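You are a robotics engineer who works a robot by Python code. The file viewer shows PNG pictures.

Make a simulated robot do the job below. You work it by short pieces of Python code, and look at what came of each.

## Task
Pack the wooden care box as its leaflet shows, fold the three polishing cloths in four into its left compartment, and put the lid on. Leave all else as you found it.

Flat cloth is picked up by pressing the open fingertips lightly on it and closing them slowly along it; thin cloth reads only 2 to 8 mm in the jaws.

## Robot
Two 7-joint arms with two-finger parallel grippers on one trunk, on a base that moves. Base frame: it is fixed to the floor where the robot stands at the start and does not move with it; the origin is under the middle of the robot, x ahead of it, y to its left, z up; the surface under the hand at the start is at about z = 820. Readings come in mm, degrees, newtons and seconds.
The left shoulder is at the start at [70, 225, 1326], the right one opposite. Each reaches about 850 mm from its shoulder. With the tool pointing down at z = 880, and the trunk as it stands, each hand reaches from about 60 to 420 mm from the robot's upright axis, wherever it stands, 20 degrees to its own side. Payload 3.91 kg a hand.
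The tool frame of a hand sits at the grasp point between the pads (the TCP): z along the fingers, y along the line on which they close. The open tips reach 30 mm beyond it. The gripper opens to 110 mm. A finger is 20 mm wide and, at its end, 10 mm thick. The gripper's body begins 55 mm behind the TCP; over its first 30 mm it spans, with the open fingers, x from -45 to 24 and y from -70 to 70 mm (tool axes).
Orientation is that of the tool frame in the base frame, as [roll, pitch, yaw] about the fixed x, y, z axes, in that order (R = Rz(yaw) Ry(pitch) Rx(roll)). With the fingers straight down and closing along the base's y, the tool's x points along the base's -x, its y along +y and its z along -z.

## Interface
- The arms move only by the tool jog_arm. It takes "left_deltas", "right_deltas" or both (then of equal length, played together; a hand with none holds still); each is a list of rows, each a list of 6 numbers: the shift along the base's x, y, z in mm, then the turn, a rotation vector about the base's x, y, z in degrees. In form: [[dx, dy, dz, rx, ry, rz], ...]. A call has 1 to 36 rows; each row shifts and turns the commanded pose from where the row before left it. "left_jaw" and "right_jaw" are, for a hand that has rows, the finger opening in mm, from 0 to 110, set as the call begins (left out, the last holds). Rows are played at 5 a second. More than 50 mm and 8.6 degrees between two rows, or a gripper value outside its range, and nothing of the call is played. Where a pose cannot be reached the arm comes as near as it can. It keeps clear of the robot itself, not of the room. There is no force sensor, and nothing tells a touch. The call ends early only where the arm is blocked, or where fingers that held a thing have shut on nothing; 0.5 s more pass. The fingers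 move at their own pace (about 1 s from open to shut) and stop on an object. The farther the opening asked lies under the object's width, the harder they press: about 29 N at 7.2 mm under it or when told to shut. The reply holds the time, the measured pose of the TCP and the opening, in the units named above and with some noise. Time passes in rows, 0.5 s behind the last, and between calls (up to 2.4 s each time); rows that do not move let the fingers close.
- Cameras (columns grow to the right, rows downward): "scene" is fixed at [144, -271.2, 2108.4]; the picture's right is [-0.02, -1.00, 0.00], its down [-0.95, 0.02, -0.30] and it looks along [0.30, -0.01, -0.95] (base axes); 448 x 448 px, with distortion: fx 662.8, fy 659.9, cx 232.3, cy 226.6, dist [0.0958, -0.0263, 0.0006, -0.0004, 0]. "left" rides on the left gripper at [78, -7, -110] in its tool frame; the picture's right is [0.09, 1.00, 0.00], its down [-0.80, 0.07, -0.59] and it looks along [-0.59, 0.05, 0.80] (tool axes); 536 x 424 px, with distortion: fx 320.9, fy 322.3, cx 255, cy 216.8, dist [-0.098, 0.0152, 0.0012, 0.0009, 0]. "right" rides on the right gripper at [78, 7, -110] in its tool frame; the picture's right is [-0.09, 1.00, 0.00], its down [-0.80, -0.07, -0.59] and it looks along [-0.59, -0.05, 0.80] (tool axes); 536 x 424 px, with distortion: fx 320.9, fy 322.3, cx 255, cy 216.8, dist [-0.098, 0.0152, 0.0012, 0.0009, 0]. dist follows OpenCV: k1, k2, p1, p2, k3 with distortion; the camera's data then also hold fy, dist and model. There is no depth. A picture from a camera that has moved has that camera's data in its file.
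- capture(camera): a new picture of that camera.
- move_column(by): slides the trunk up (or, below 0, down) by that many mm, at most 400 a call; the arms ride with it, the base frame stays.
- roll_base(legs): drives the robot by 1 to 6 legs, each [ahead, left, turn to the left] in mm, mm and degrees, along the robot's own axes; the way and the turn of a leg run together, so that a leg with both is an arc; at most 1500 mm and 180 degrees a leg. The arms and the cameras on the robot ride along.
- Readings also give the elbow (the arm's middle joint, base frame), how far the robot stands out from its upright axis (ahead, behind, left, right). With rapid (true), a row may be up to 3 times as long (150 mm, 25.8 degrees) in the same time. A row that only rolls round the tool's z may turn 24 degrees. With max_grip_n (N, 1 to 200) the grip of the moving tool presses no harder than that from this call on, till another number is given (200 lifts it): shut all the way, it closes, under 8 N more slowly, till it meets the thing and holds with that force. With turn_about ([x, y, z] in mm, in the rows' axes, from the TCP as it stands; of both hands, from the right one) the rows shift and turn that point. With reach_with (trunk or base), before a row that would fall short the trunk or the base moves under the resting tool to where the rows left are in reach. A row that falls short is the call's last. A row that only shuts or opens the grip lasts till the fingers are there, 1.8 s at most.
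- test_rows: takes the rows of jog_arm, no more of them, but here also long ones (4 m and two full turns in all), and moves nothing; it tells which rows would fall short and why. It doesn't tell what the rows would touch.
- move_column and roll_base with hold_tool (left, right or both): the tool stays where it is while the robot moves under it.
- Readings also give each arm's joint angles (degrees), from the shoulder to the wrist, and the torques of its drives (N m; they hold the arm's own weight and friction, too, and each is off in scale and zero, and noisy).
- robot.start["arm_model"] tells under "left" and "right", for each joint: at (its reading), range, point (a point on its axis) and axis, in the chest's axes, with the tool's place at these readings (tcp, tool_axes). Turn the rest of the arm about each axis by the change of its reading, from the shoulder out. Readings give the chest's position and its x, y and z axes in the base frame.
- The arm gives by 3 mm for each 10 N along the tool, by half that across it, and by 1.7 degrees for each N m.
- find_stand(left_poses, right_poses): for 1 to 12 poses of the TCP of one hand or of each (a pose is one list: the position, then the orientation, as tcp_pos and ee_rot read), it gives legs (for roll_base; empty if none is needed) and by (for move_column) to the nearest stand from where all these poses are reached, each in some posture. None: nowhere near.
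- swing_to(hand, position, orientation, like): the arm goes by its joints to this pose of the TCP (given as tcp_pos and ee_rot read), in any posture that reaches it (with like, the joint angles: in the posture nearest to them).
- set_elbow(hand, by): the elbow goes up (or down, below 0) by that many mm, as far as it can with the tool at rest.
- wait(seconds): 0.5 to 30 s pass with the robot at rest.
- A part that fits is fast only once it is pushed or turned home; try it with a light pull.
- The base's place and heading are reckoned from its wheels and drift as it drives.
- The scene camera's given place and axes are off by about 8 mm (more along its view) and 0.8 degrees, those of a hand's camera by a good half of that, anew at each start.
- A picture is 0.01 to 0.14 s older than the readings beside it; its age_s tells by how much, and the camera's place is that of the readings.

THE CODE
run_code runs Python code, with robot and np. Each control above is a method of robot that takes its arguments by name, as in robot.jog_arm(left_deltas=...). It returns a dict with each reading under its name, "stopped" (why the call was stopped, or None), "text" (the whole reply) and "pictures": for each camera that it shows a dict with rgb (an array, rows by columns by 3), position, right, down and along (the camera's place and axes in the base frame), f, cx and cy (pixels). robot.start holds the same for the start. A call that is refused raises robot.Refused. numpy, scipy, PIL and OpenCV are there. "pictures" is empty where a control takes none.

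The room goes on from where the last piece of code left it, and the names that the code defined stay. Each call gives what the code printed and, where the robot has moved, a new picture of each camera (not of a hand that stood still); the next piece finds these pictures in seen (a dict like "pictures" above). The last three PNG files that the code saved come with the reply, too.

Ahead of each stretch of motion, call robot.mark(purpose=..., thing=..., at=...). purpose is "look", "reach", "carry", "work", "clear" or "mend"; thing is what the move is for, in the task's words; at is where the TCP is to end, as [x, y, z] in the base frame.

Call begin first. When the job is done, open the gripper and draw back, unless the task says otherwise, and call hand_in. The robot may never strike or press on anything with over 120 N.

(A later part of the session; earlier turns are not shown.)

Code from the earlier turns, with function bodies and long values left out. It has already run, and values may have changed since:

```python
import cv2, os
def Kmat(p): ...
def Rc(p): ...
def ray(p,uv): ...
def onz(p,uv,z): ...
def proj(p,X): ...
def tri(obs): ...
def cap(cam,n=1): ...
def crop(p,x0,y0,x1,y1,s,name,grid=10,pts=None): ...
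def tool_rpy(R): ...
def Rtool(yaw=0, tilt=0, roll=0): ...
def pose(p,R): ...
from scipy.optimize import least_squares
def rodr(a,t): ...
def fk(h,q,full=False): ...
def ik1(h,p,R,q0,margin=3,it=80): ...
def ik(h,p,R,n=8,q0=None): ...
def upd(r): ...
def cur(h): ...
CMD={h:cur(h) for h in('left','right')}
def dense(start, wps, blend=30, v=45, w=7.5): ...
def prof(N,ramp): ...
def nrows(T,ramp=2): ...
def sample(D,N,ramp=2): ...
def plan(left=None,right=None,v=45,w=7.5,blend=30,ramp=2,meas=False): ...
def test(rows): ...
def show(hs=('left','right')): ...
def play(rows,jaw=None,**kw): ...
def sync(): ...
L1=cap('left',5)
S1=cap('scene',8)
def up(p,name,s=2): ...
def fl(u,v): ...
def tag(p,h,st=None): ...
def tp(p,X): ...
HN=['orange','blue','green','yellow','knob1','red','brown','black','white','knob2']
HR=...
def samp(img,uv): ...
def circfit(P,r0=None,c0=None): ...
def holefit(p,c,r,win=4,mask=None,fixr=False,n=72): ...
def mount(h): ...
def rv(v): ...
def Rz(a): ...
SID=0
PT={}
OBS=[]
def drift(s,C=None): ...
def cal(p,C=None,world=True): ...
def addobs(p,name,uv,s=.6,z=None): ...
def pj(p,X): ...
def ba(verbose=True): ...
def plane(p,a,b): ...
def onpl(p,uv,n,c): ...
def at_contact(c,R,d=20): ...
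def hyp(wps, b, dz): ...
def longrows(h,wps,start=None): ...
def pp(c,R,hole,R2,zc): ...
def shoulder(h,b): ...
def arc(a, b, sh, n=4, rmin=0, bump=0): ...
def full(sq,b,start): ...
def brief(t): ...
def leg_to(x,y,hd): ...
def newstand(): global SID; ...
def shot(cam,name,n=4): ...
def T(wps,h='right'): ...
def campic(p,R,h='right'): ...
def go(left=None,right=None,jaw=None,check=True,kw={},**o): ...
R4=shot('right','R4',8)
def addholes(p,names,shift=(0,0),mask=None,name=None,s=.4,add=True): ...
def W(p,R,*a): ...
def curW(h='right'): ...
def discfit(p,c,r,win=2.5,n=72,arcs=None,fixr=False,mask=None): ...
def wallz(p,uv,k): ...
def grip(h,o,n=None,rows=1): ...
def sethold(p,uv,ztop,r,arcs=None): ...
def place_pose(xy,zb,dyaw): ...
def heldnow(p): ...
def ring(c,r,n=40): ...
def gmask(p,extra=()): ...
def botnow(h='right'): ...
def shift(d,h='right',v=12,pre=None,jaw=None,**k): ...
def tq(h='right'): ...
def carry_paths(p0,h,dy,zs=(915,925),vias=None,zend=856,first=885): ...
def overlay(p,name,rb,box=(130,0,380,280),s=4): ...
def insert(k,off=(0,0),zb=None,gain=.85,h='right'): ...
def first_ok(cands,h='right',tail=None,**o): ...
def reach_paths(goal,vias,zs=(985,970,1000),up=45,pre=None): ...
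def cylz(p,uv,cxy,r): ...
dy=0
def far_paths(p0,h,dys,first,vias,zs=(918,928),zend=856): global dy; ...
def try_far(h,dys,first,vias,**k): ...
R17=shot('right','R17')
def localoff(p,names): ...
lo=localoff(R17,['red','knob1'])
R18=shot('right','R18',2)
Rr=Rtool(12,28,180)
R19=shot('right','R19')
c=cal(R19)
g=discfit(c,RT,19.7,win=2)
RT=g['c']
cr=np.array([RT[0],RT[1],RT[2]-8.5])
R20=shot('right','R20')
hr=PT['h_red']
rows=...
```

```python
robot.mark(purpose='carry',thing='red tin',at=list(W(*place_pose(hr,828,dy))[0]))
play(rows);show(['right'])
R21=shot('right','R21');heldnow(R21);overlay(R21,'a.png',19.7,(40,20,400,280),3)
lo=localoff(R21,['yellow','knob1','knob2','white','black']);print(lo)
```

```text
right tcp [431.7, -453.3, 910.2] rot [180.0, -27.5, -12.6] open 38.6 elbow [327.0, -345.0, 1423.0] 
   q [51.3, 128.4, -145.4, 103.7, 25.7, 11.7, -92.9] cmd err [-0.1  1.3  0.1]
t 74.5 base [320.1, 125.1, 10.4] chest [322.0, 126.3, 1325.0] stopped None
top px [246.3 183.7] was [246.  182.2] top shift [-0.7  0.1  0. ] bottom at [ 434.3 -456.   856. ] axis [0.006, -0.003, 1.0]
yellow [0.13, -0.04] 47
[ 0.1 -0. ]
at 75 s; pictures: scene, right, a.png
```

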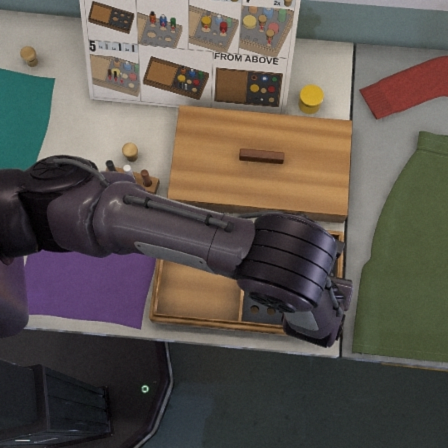

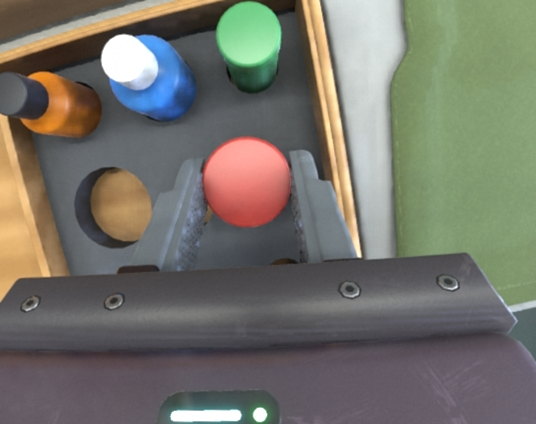

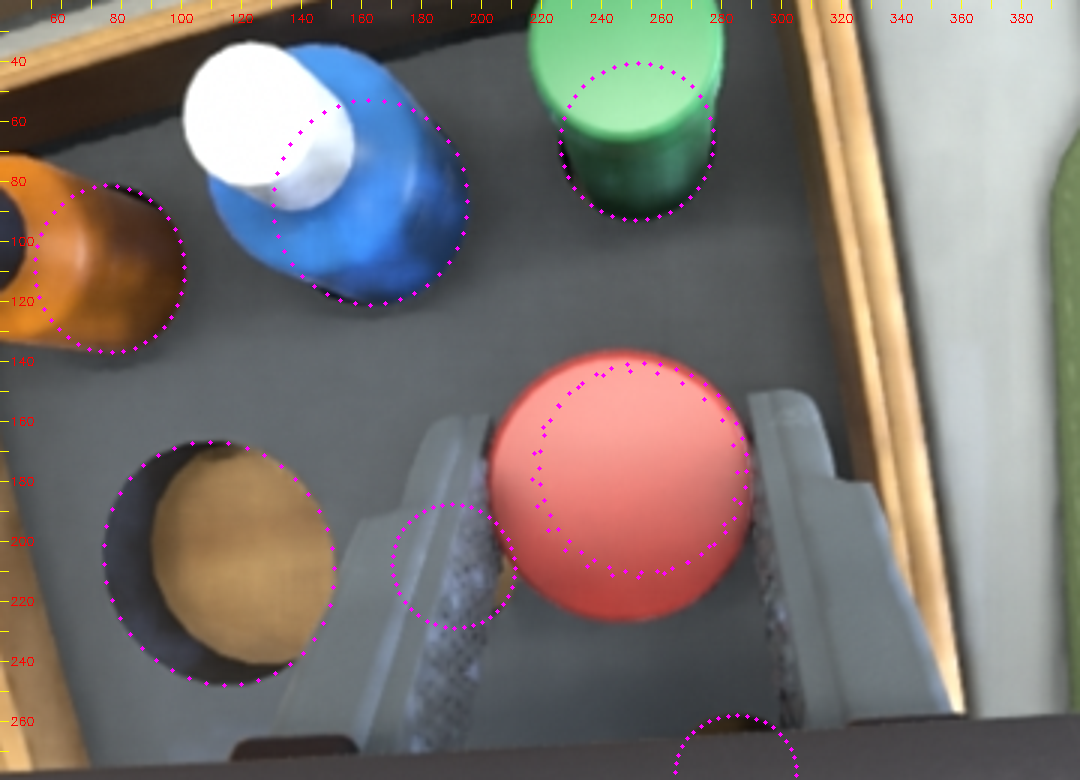

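```python
insert('red',(.1,0),gain=.85)
R22=shot('right','R22',2);heldnow(R22)
c=cal(R4);s=cal(S1)
g=discfit(s,onz(s,(311.2,94.3),853),25,win=4);print('yellow top (scene, z=853)',g['c'],g['r'],g['uv'])
f=discfit(s,onz(s,(309,103),820.8),23.5,win=4,arcs=[(195,345)]);print('yellow base',f['c'],f['r'])
for z in (846,850,854,858): print(z,onz(s,g['uv'],z))
crop(R4,440,200,520,270,10,'a.png',pts=proj(c,ring(g['c'],g['r'],30)))
```

```text
bottom [ 434.3 -456.   856. ] corr [ 0.5 -1.2]
torques [-7.31, 9.98, 0.48, -1.46, 1.11, 0.08, -0.06]
now [ 434.5 -457.2  829.1] hole [ 434.7 -457.4  847.8] cmd err [-0.5  1.3  0.7]
torques [-8.58, 5.03, 2.94, -0.78, 0.94, 0.11, -0.04]
top px [246.2 183.7] was [246.  182.2] top shift [-0.7  0.1  0. ] bottom at [ 434.5 -457.2  829.1] axis [0.005, -0.003, 1.0]
yellow top (scene, z=853) [ 838.4 -472.4  853. ] 24.956872966958333 [311.5  94.6]
yellow base [ 833.3 -470.6  820.8] 23.489025233149995
846 [ 842.3 -473.5  846. ]
850 [ 840.1 -472.9  850. ]
854 [ 837.9 -472.2  854. ]
858 [ 835.7 -471.6  858. ]
at 76 s; pictures: scene, right, a.png
```

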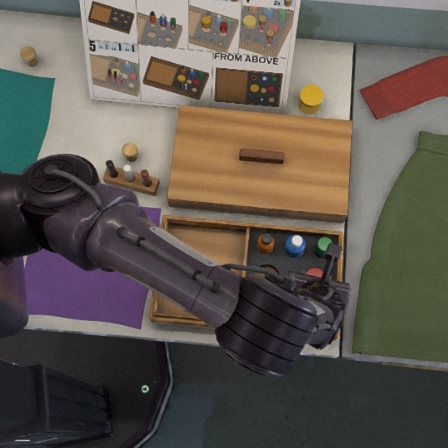

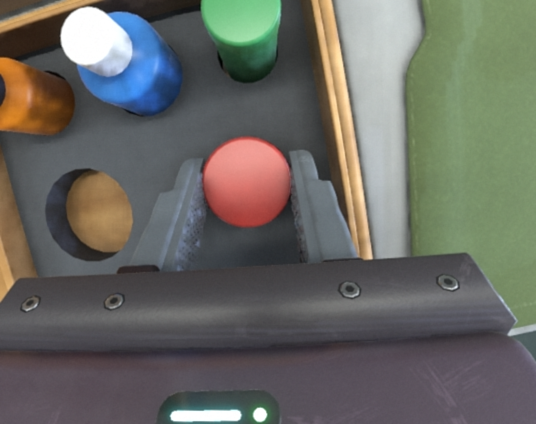

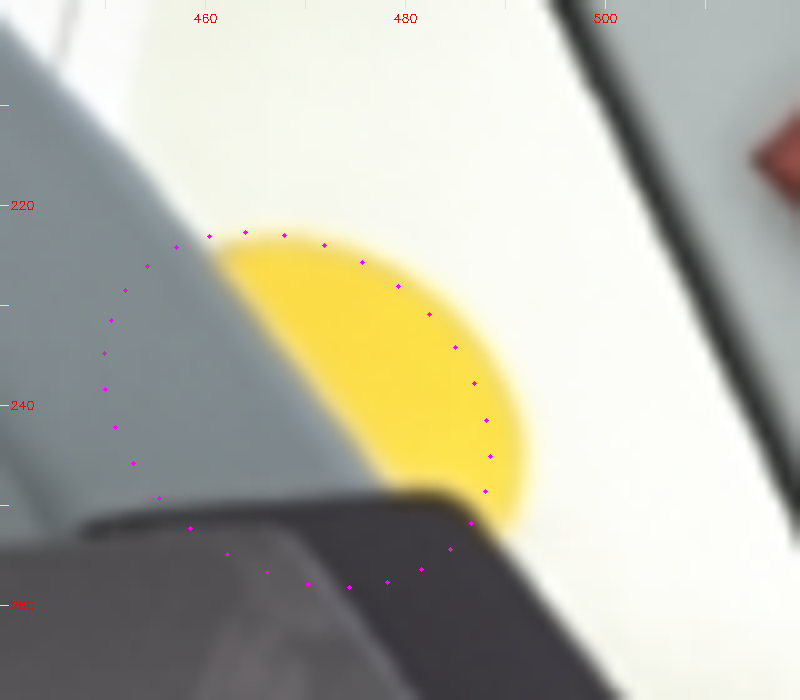

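```python
robot.mark(purpose='clear',thing='red tin',at=list(CMD['right'][0]+[0,0,70]))
grip('right',46)
YT=np.array([834,-471,860.]);Ry=Rtool(-121,0,180)
robot.mark(purpose='reach',thing='yellow tin',at=list(W(YT+[0,0,13],Ry)[0]))
rows=first_ok(reach_paths((YT+[0,0,13+62],Ry),[[(570,-480),(740,-480)]],zs=(975,),up=75),tail=[W(YT+[0,0,13],Ry)],blend=50,w=8.3)
```

```text
using (975, [(570, -480), (740, -480)]) 19 rows
at 77 s; pictures: scene, right
```

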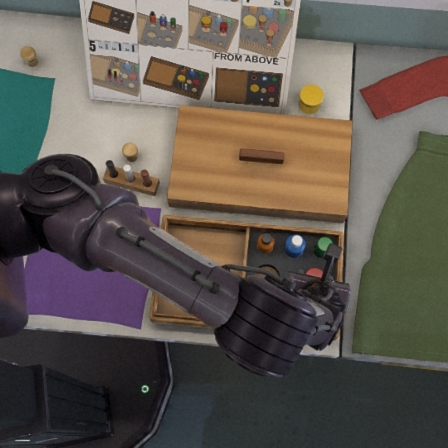

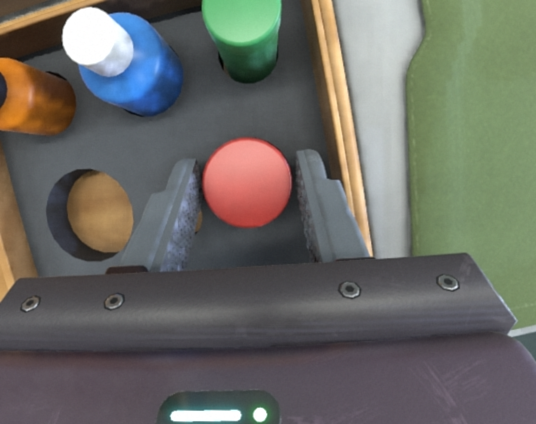

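```python
play(rows,{'right':64});show(['right'])
R23=shot('right','R23');c=cal(R23)
crop(R23,130,0,380,250,4,'a.png',pts=np.vstack([proj(c,ring(YT,25,30)),proj(c,ring([834,-471,820.8],24,30))]))
```

```text
right tcp [841.0, -466.1, 935.4] rot [-180.0, -0.1, -120.5] open 63.7 elbow [596.0, -324.0, 1269.0] 
   q [62.5, 67.7, -73.6, 33.4, -76.2, 2.0, 5.5] cmd err [0.2 1.5 0.4]
t 81.8 base [320.1, 125.1, 10.4] chest [324.7, 126.5, 1325.0] stopped None
at 82 s; pictures: scene, right, a.png
```

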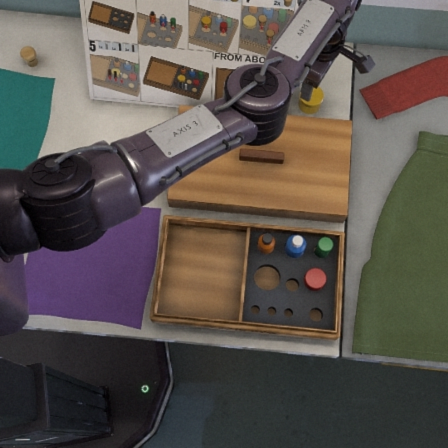

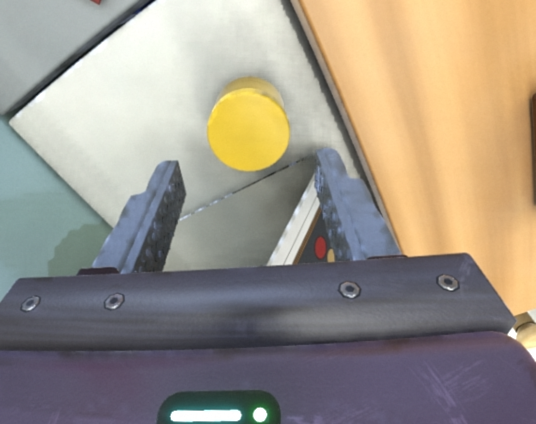

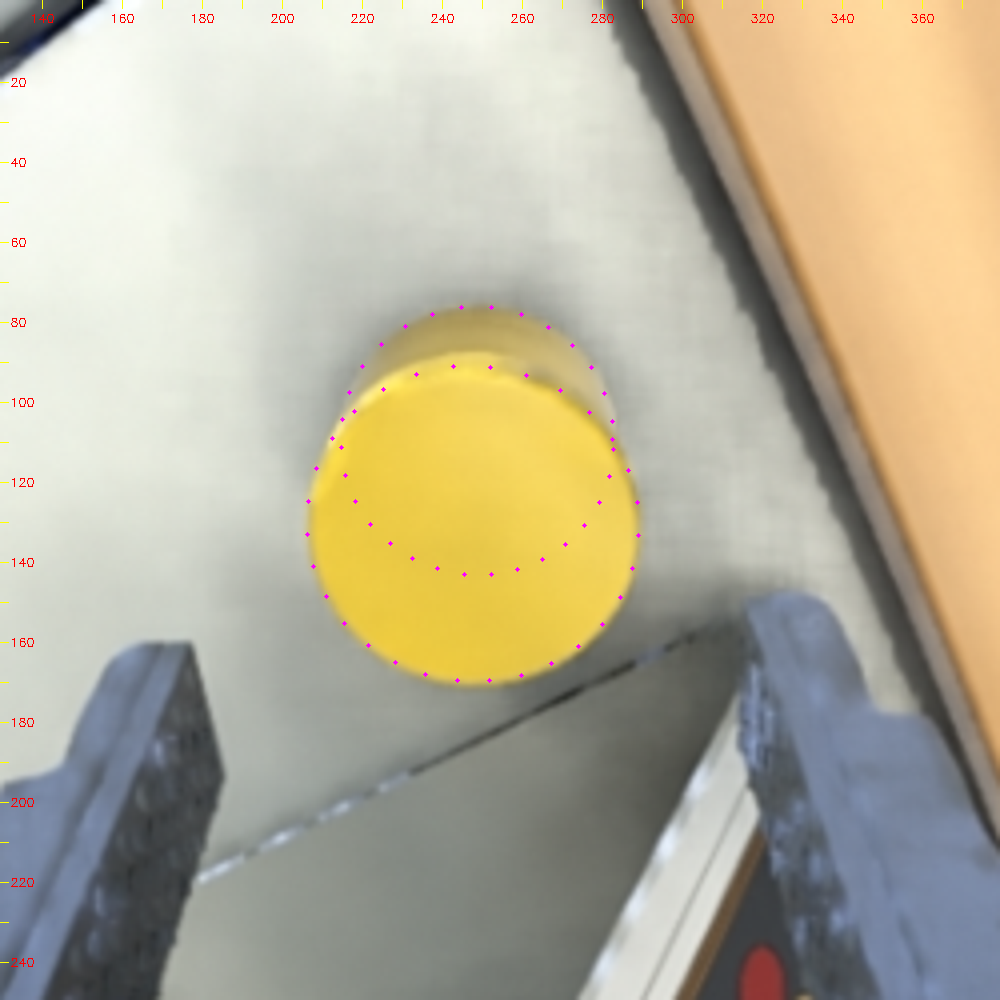

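```python
c=cal(R23);g=discfit(c,YT,25,win=1.5,arcs=[(165,375)]);f=discfit(c,[834,-471,820.8],24,win=1.5,arcs=[(30,150)],fixr=True)
print(g['c'],g['r'],f['c'],f['r'],tri([(c,g['uv']),(cal(S1),(311.5,94.6))]))
YT=np.r_[g['c'][:2],860.]
e=curW()[0]-(drift(SID)[0]@CMD['right'][0]+drift(SID)[1]);print(e)
go(right=[W(YT+[0,0,14]-e*.8,Ry)],v=18,ramp=1);grip('right',0,20);show(['right'])
R24=shot('right','R24');sethold(R24,proj(cal(R24),YT),860,24.8,arcs=[(50,130),(215,325)])
crop(R24,150,80,350,280,5,'a.png',pts=np.vstack([proj(cal(R24),ring(botnow()+[0,0,39.2],24.8,30)),proj(cal(R24),ring(botnow(),24,30))]))
hy=PT['h_yellow']
rows=try_far(hy,(0,-10,10),(832,-472,885),[[(740,-465),(560,-405)]],zs=(922,932))
```

```text
[ 834.1 -470.3  860. ] 24.894673704041928 [ 833.7 -471.   820.8] 24.0058437325625 (array([ 833.6, -471. ,  861.9]), [array([ 0. , -0.1]), array([-0., -0.])])
[0.2 1.5 0.4]
right tcp [841.9, -467.7, 873.8] rot [179.9, 0.0, -120.6] open 48.5 elbow [641.0, -273.0, 1232.0] 
   q [61.9, 53.1, -92.3, 11.2, -67.4, 20.4, 3.6] cmd err [1.1 0.5 0.1]
t 84.9 base [320.1, 125.1, 10.4] chest [324.9, 126.7, 1325.0] stopped None
held top [-1.4  0.1 13.8] r 24.44 uv [247.2 192.5] n 29
(0, 922, [(740, -465), (560, -405)]) OK
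at 85 s; pictures: scene, right, a.png
```

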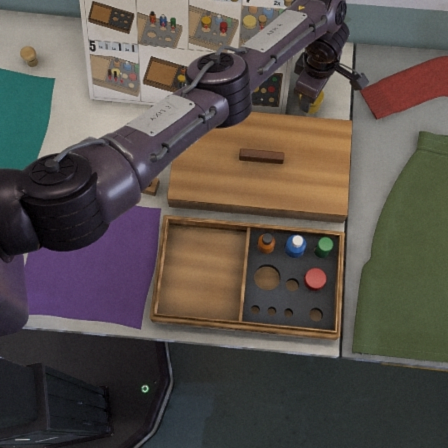

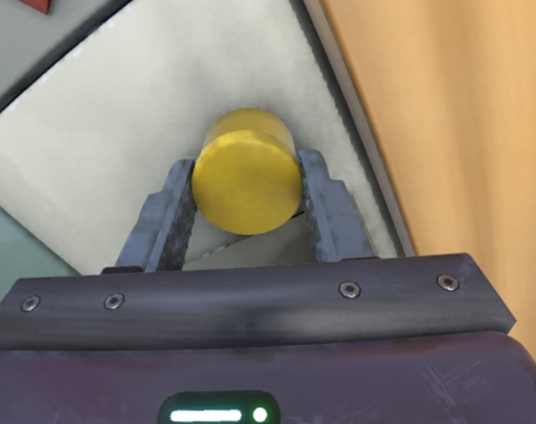

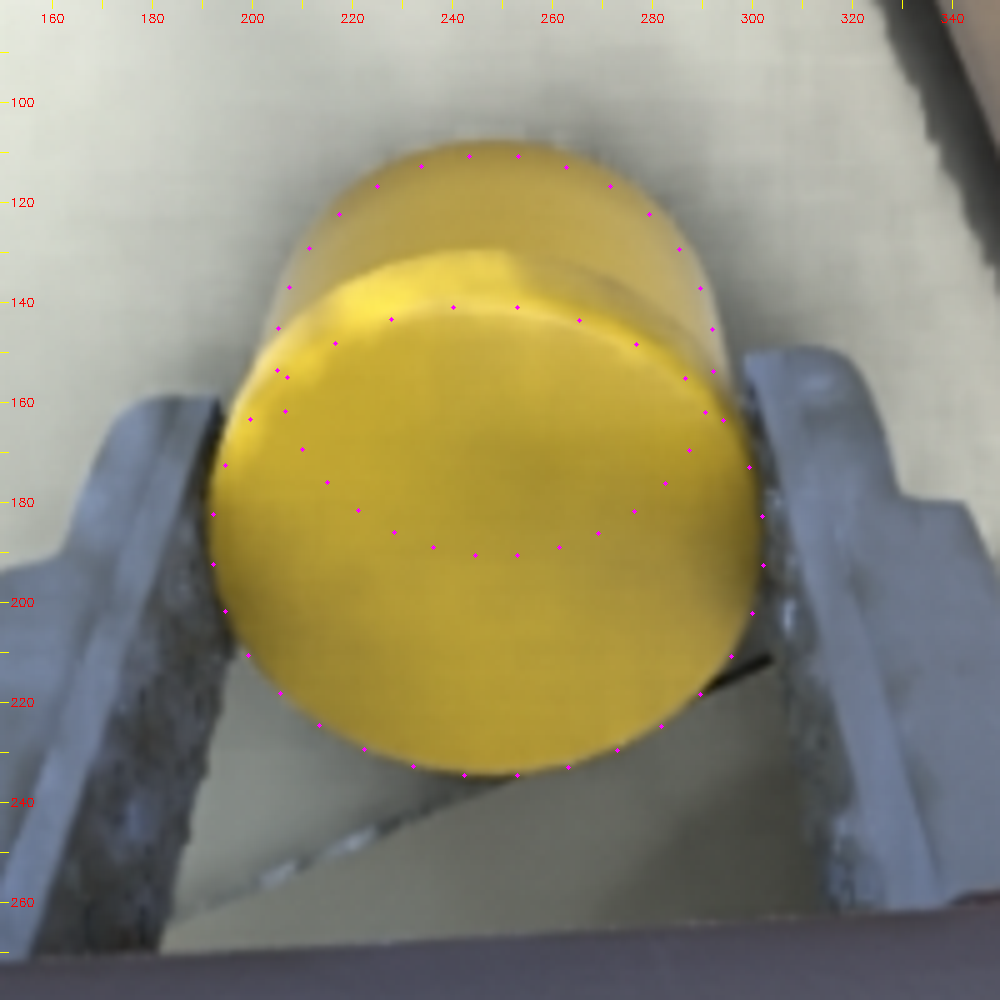

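```python
sethold(R24,(247.2,192.5),862,24.6,arcs=[(50,130),(215,325)])
c=cal(R24);f=discfit(c,botnow(),24.6,win=2,arcs=[(25,155)]);print('base fit',f['c'],f['r'],'model',botnow())
rows=try_far(hy,(0,),(832,-472,885),[[(740,-465),(560,-405)]],zs=(922,932))
robot.mark(purpose='carry',thing='yellow tin',at=list(W(*place_pose(hy,828,dy))[0]))
play(rows);show(['right'])
R25=shot('right','R25');heldnow(R25);overlay(R25,'a.png',24.6,(100,0,400,280),4)
lo=localoff(R25,['knob1','knob2','white','black','brown']);print(lo)
```

```text
held top [-0.2  0.3 11.8] r 24.04 uv [247.2 192.5] n 29
base fit [ 835.1 -470.7  820.8] 24.566269961916237 model [ 834.9 -470.8  820.8]
(0, 922, [(740, -465), (560, -405)]) OK
right tcp [448.6, -363.9, 909.4] rot [179.9, 0.0, -120.5] open 48.5 elbow [359.0, -347.0, 1447.0] 
   q [41.3, 127.3, -117.4, 120.9, -18.1, -2.2, 24.6] cmd err [-0.1  1.4  0.4]
t 89.2 base [320.1, 125.1, 10.4] chest [322.4, 126.6, 1326.7] stopped None
top px [246.4 190.7] was [247.2 192.5] top shift [-0.3 -0.9  0. ] bottom at [ 442.3 -364.3  856.4] axis [0.0, -0.0, 1.0]
knob1 [-0.03, -1.14] 71
black [-0.08, -1.19] 72
brown [-0.08, -1.23] 70
[-0.1 -1.2]
at 89 s; pictures: scene, right, a.png
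```

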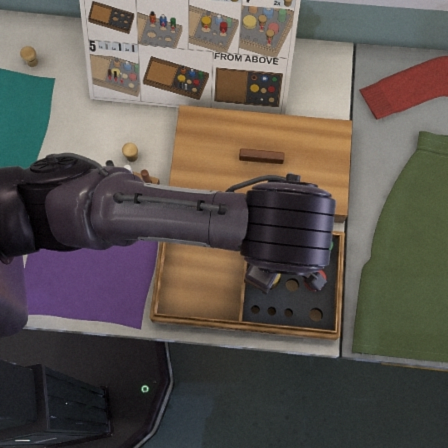

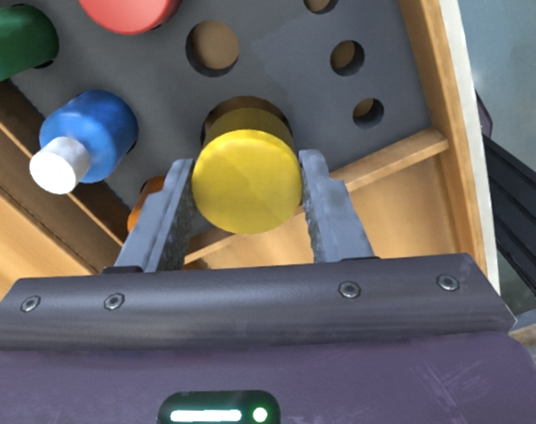

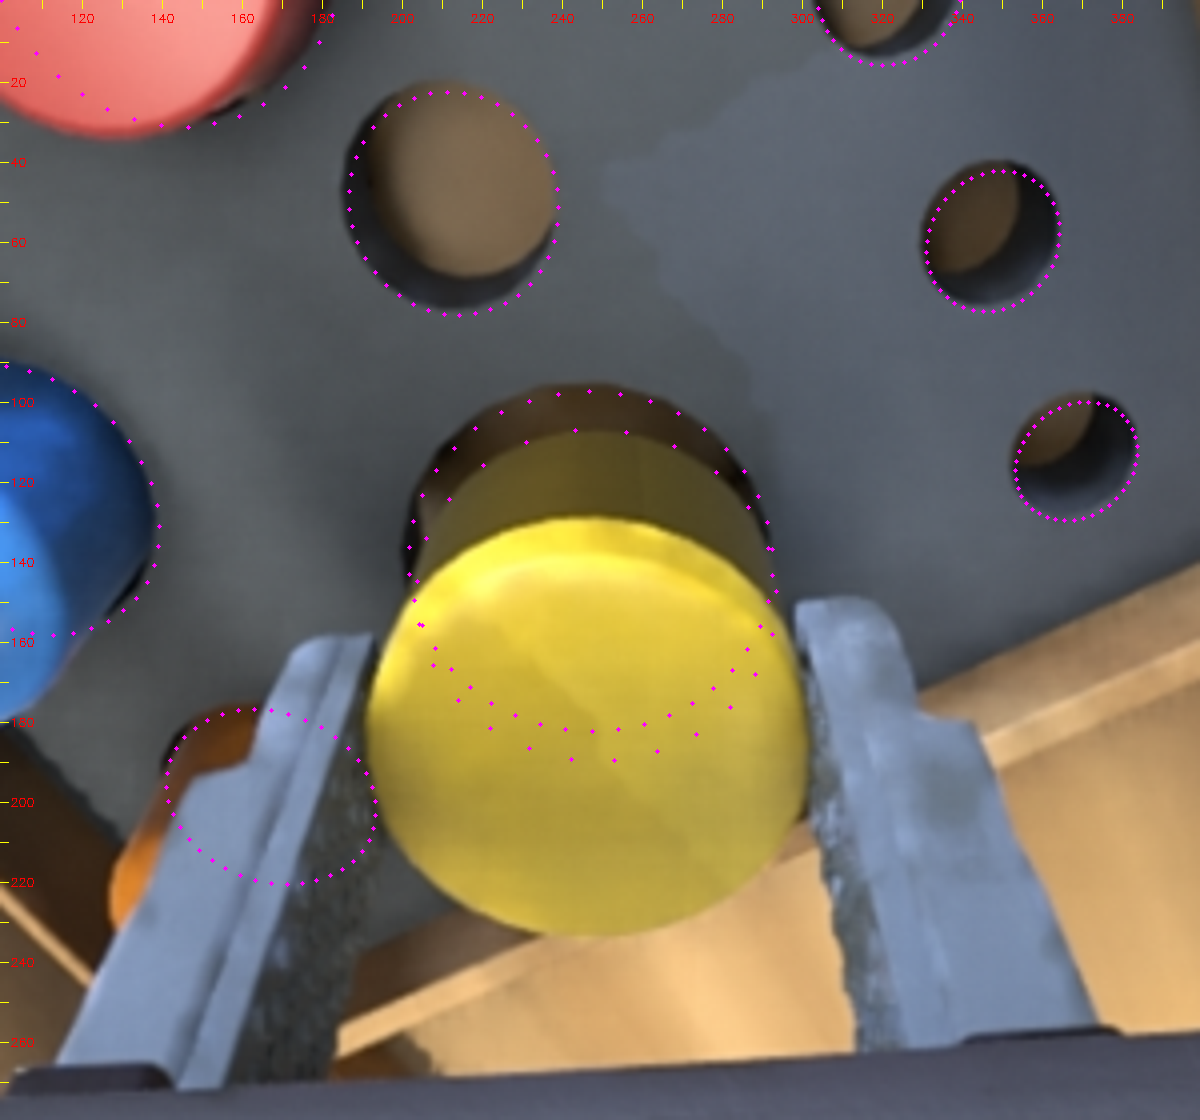

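```python
S2=shot('scene','S2',8);s=cal(S2);s1=cal(S1)
for k in('brown','black','white','knob2'):
    a=holefit(s,PT['h_'+k],HR[k],win=5,fixr=True);b=holefit(s1,PT['h_'+k],HR[k],win=5,fixr=True)
    if a and b: print(k,np.round(a['c']-b['c'],2).tolist())
insert('yellow',lo,gain=.9)
R26=shot('right','R26',2);heldnow(R26);overlay(R26,'a.png',24.6,(100,0,400,280),3)
```

```text
brown [-0.95, -1.01, 0.0]
black [-0.24, -0.59, 0.0]
white [-0.67, -1.33, 0.0]
knob2 [-0.39, -1.08, 0.0]
bottom [ 442.3 -364.3  856.4] corr [ 0.1 -2.3]
torques [-3.29, 10.11, 1.74, 0.13, -0.19, -0.05, -0.02]
now [ 442.1 -366.6  829. ] hole [ 442.5 -365.7  847.7] cmd err [-0.4  1.4  0.9]
torques [-3.05, 10.71, 1.33, 0.28, -0.02, -0.03, -0.02]
top px [246.8 190.8] was [247.2 192.5] top shift [-0.4 -0.8  0. ] bottom at [ 442.1 -366.6  829. ] axis [0.0, -0.0, 1.0]
at 91 s; pictures: scene, right, a.png
```

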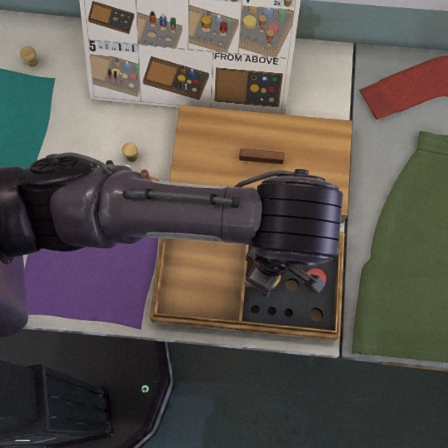

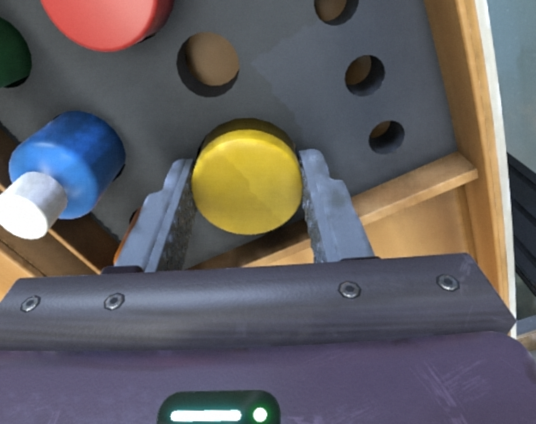

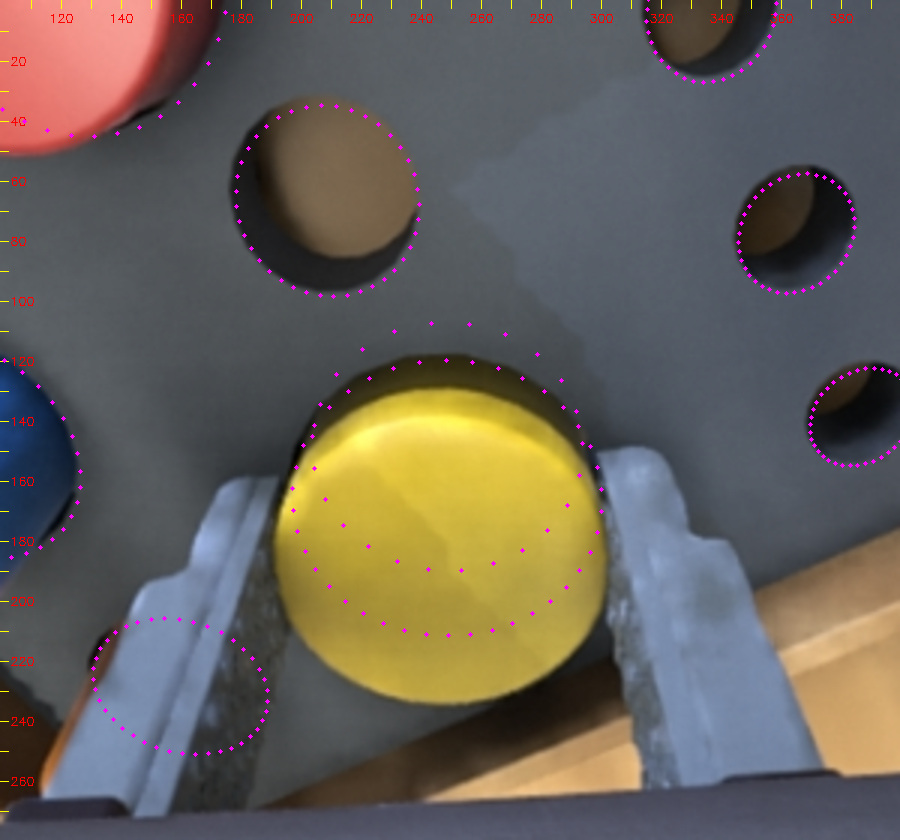

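```python
BOFF=np.array([-.1,-1.2,0])
for k in HN: PT['h_'+k]=PT['h_'+k]+BOFF
OBS0=list(OBS)
robot.mark(purpose='clear',thing='yellow tin',at=list(CMD['right'][0]+[0,0,70]))
grip('right',55)
s=cal(S1);l=cal(L1)
KB=tri([(s,(129,149.3)),(l,fl(962,700))])[0];print(KB);Rk=Rtool(-96,0,180)
robot.mark(purpose='reach',thing='wooden knob',at=list(W(KB+[0,0,14],Rk)[0]))
rows=first_ok(reach_paths((np.r_[KB[:2],950],Rk),[[(600,-350),(715,-200)],[(620,-370),(730,-220)]],zs=(965,975),up=72),tail=[W(KB+[0,0,14],Rk)],blend=50,w=8.3)
play(rows,{'right':44});show(['right'])
R27=shot('right','R27');c=cal(R27)
crop(R27,170,30,330,190,7,'a.png',pts=np.vstack([proj(c,ring(KB,15,30)),proj(c,ring([KB[0],KB[1],820.8],11.6,24))]))
```

```text
[711.9 -89.7 858.1]
using (965, [(600, -350), (715, -200)]) 15 rows
STOPPED time_s: 93.8
left_tcp_pos: [761.5, 364.0, 1131.0]
left_ee_rot: [-179.9, 30.3, -161.3]
left_opening: 109.9
left_joint angles: [14.8, 12.3, -21.3, 129.2, 4.9, -112.1, 26.5]
left_joint torques: [10.05, -0.32, 2.21, 6.25, 0.08, 0.57, 0.1]
left_elbow: [429.0, 435.0, 1046.0]
right_tcp_pos: [644.2, -294.0, 966.7]
right_ee_rot: [179.8, 0.2, -109.6]
right_opening: 42.8
right_joint angles: [38.6, 112.0, -73.9, 122.1, -53.2, -1.6, 42.4]
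right_joint torques: [3.12, 10.2, 4.99, -0.15, -0.11, 0.13, -0.09]
right_elbow: [428.0, -371.0, 1404.0]
right joints allow a turn about the tool's z of: [130.0, -220.0]
trunk travel left (down, up): [-822.0, 118.0]
robot x, y, heading: [320.1, 125.0, 10.4]
stands out: [510.0, 260.0, 350.0, 570.0]
chest position: [321.7, 127.4, 1326.4]
chest axes: [[0.9834, 0.1816, -0.0011], [-0.1816, 0.9834, 0.001], [0.0013, -0.0007, 1.0]]
stopped in row 9 (right hand): the held thing left the tool; the commanded pose is now the measured one
Traceback (most recent call last):
  File "code51", line 11, in <module>
    play(rows,{'right':44});show(['right'])
    ~~~~^^^^^^^^^^^^^^^^^^^
  File "code6", line 80, in play
    raise RuntimeError('stopped')
RuntimeError: stopped
at 94 s; pictures: scene, right
```

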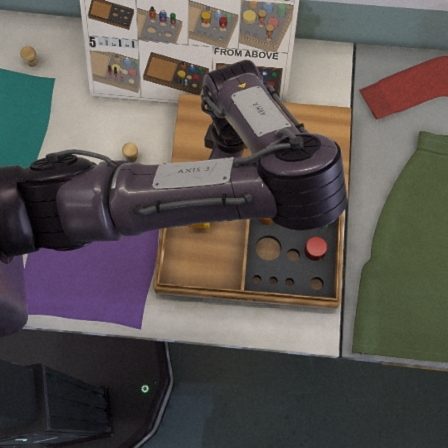

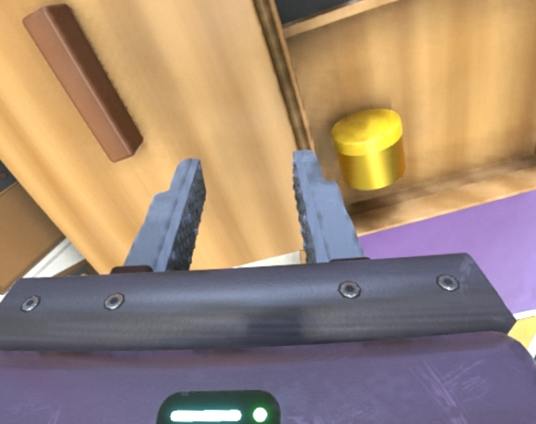

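```python
S3=shot('scene','S3',8);R27=shot('right','R27',5)
crop(S3,70,0,370,330,4,'a.png');crop(R27,300,80,440,230,7,'b.png')
def blend(a,b,name,box=(0,0,448,448),s=3):
    g=lambda p:cv2.cvtColor(p['rgb'],cv2.COLOR_RGB2GRAY)
    q=dict(a);q['rgb']=np.dstack([g(a),g(b),g(b)]);crop(q,*box,s,name)
blend(S1,S3,'c.png')
```

```text
at 94 s; pictures: a.png, b.png, c.png
```

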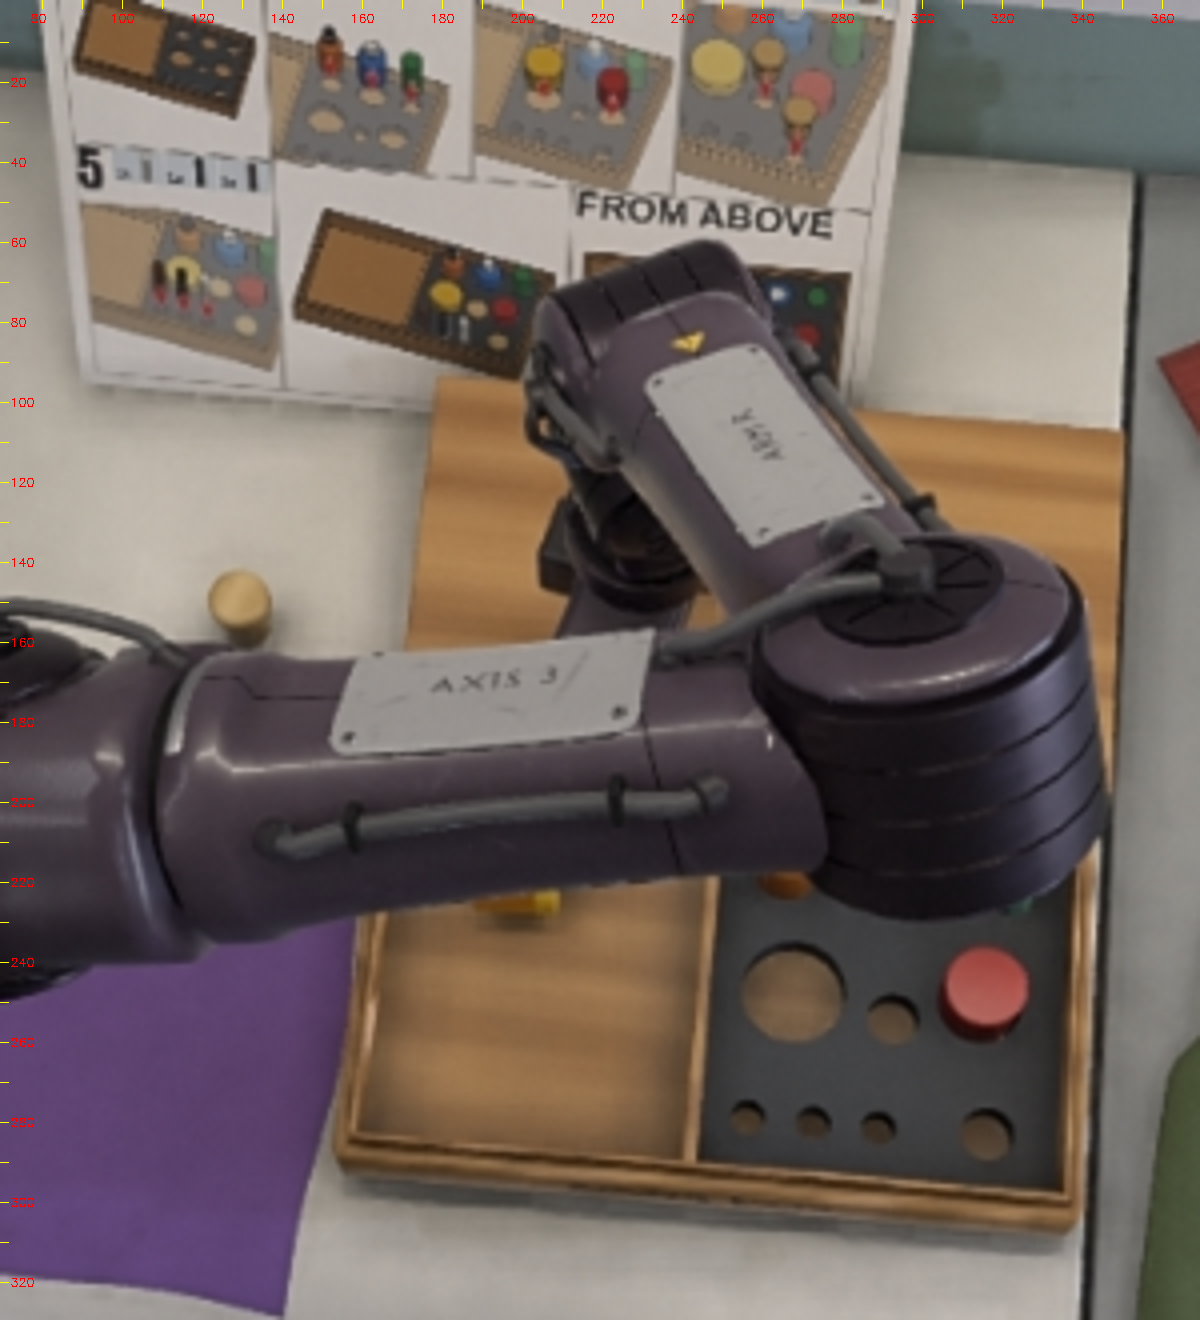

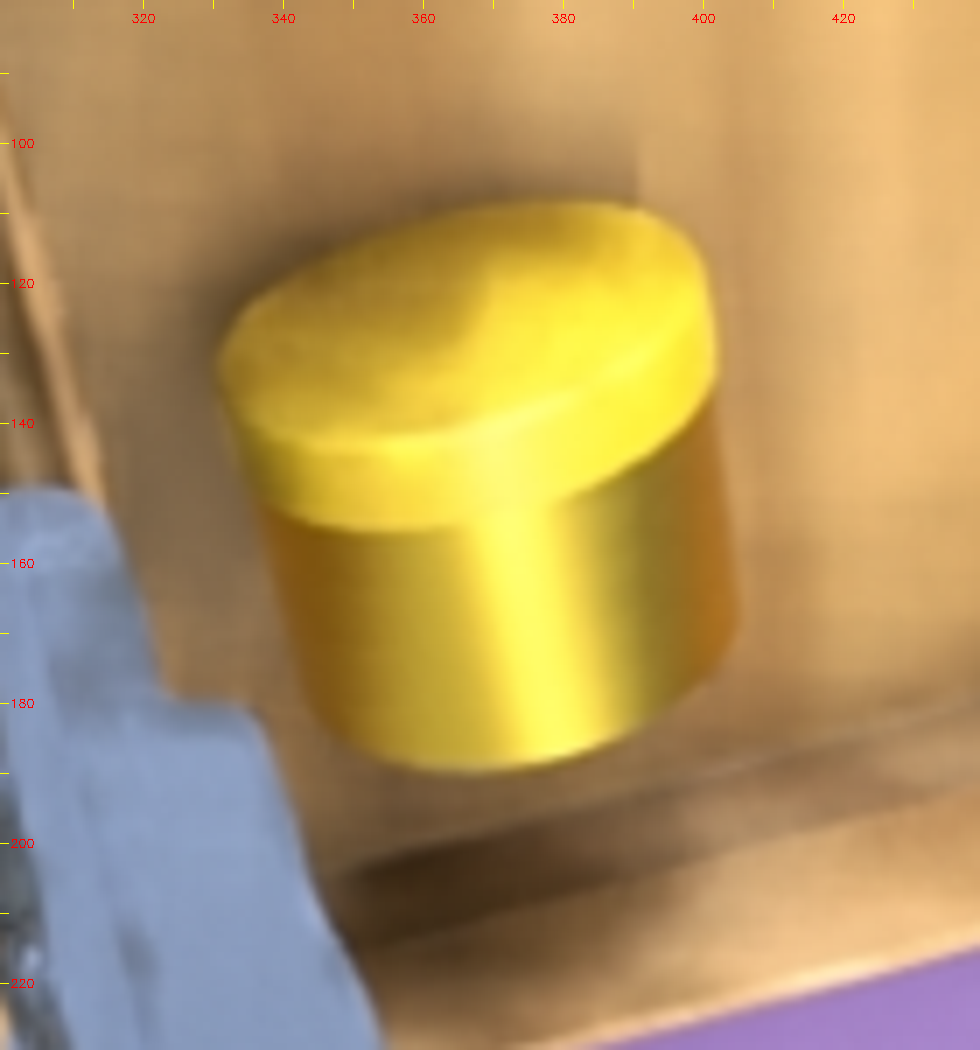

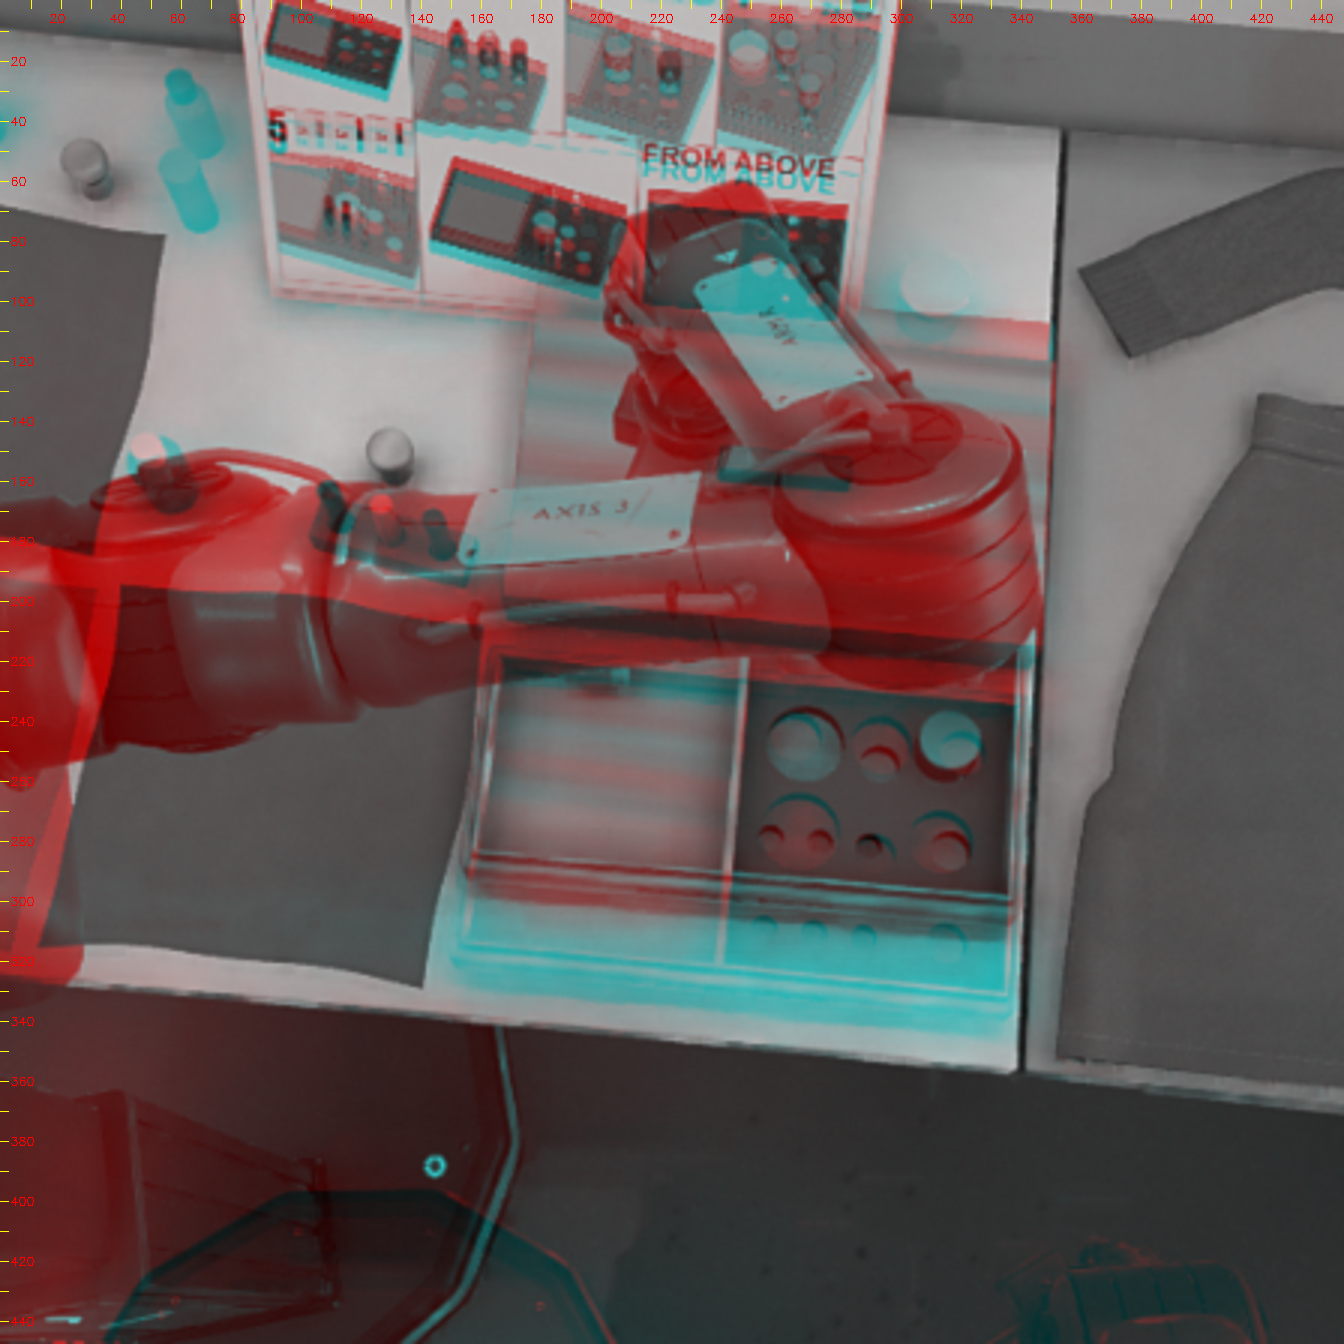

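```python
H0={k:PT['h_'+k]-BOFF for k in HN}
def rigid2(A,B):
    A=np.array(A)[:,:2];B=np.array(B)[:,:2];a=A.mean(0);b=B.mean(0);M=(A-a).T@(B-b);th=np.arctan2(M[0,1]-M[1,0],M[0,0]+M[1,1]);R=Rz(np.degrees(th))
    return R,np.r_[b,0]-R@np.r_[a,0],np.degrees(th)
def boxpose_scene(S,guess,names):
    s=cal(S);s1=cal(S1);A=[];B=[]
    for k in names:
        a=holefit(s,guess(k),HR[k],win=5,fixr=True);b=holefit(s1,H0[k],HR[k],win=5,fixr=True)
        if a and b: A.append(b['c']);B.append(a['c'])
    R,t,th=rigid2(A,B);print('box turn',round(th,2),'shift',R@np.array([440,-330,0])+t-[440,-330,0],'res',np.round(np.array(A)@R.T+t-B,1)[:,:2].tolist());return R,t
gs={'yellow':(268,247.3),'knob1':(292.7,254.2),'brown':(256.3,278.7),'black':(272.7,280),'white':(289,281.3),'knob2':(316,283)}
BR_,Bt_=boxpose_scene(S3,lambda k:onz(cal(S3),gs[k],847.7),list(gs))
def bx(X): return np.array(X)@BR_.T+Bt_
c=cal(R27)
sil=np.array([(331,131),(335,123),(345,116.5),(360,111),(375,108.4),(388,109),(397,114),(400.5,121),(402,131),(403.3,145),(405.2,165),(403,174),(396,181),(385,186.5),(368,190),(355,188.5),(347,183.5),(342.5,172),(338,156),(333,141)])
def tinpts(x):
    a=np.array([np.cos(x[2]),np.sin(x[2]),0]);n=np.array([-a[1],a[0],0]);t=np.linspace(0,2*np.pi,120)[:,None];C=np.array([x[0],x[1],x[3]])
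    rg=24.7*(np.cos(t)*n+np.sin(t)*np.array([0,0,1.]));return np.vstack([C+a*20.6+rg,C-a*20.6+rg])
def silres(p,X,sil):
    h=cv2.convexHull(proj(p,X).astype(np.float32));return np.array([cv2.pointPolygonTest(h,(float(u),float(v)),True) for u,v in sil])
x0=np.r_[onz(c,(369,149),852.7)[:2],np.radians(-96),852.7]
so=least_squares(lambda x:np.r_[silres(c,tinpts(x),sil),(x[3]-852.7)/.5],x0,diff_step=1e-4);TX=so.x;print(TX[:2],np.degrees(TX[2]),TX[3],np.round(so.fun,1))
print('back rim inner',bx(PT['rimBLin']),bx(PT['rimBRin']),'div',bx(PT['divF']))
print('from picture',onz(c,[(283,38),(296,97),(311,147)],872))
crop(R27,240,0,536,260,4,'a.png',pts=np.vstack([proj(c,tinpts(TX)[::4]),proj(c,np.linspace(bx(PT['rimBLin']),bx(PT['rimBRin']),40))]))
```

```text
box turn 0.67 shift [59.1 -5.1  0. ] res [[-0.2, 0.1], [-0.3, -0.1], [0.1, -0.2], [-0.1, 0.0], [0.3, -0.0], [0.1, 0.2]]
[ 567.4 -233.8] -93.58576316268375 852.2957816434879 [ 0.3 -0.6 -0.2  0.2  0.3  0.5  1.6  0.2 -0.1  0.4  1.   0.8  0.4  0.2 -0.2  0.1  1.1  1.6  1.3  0.3 -0.8]
back rim inner [ 612.3 -174.9  873. ] [ 579.3 -511.1  874.6] div [ 412.7 -317.1  863.9]
from picture [[ 599.2 -333.8  872. ]
 [ 604.6 -299.1  872. ]
 [ 607.2 -262.9  872. ]]
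at 94 s; pictures: a.png
```

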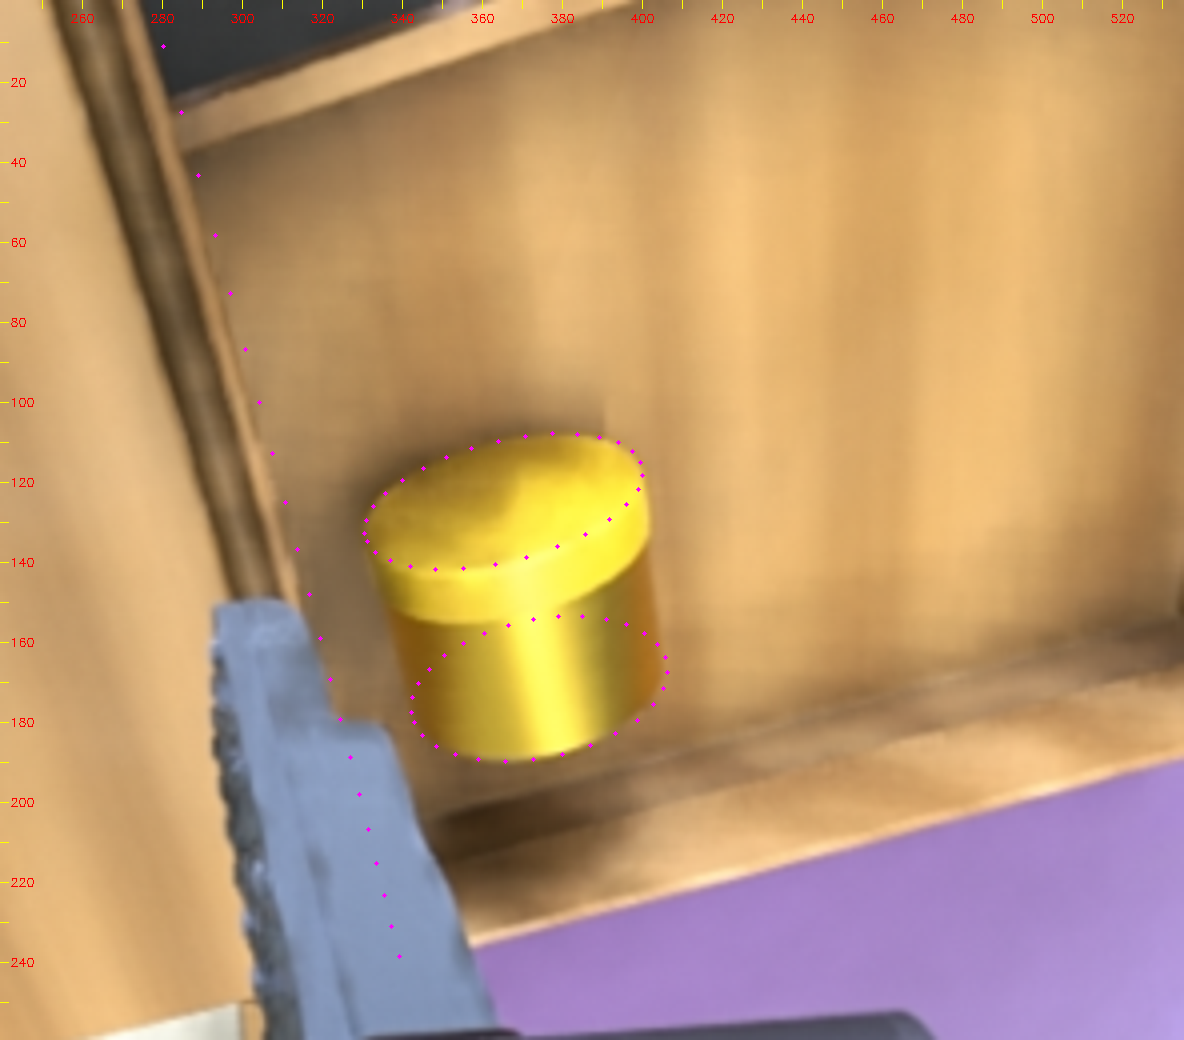

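```python
TC=np.array([TX[0],TX[1],852.3]);ta=np.array([np.cos(TX[2]),np.sin(TX[2]),0]);psi=np.degrees(TX[2])+180;tn=np.array([-ta[1],ta[0],0]);print(tn)
Cc=TC+ta*13-tn*2.5
R25_=Rtool(psi,25,0);R45=Rtool(psi,45,0);Rup=Rtool(psi-180,45,180)
tipc=lambda c,R:at_contact(c,R,30)
p1=[W(tipc(Cc+[0,0,4],R25_)+[0,0,55],R25_)]
p2=[W(tipc(Cc+[0,0,4],R25_),R25_,14,6)]
C2=TC+ta*15.6-tn*55
p3=[W(at_contact(C2+[0,0,5],Rtool(psi,31,0),23),Rtool(psi,31,0),14,6),W(at_contact(C2,R45,22),R45,14)]
hy=bx(H0['yellow']);print(hy)
p4=[W(at_contact(C2+[0,0,70],R45,22),R45),W(at_contact((C2+hy)/2+[0,0,95],Rtool(psi,0,0),22),Rtool(psi,0,0)),W(at_contact(np.r_[hy[:2],925],Rup,22),Rup),W(at_contact(np.r_[hy[:2],864],Rup,22),Rup)]
print(test(plan(right=p1+p2+p3+p4)))
```

```text
[ 1.  -0.1  0. ]
[ 502.  -370.7  847.7]
every row is in reach
at 94 s; pictures: scene
```

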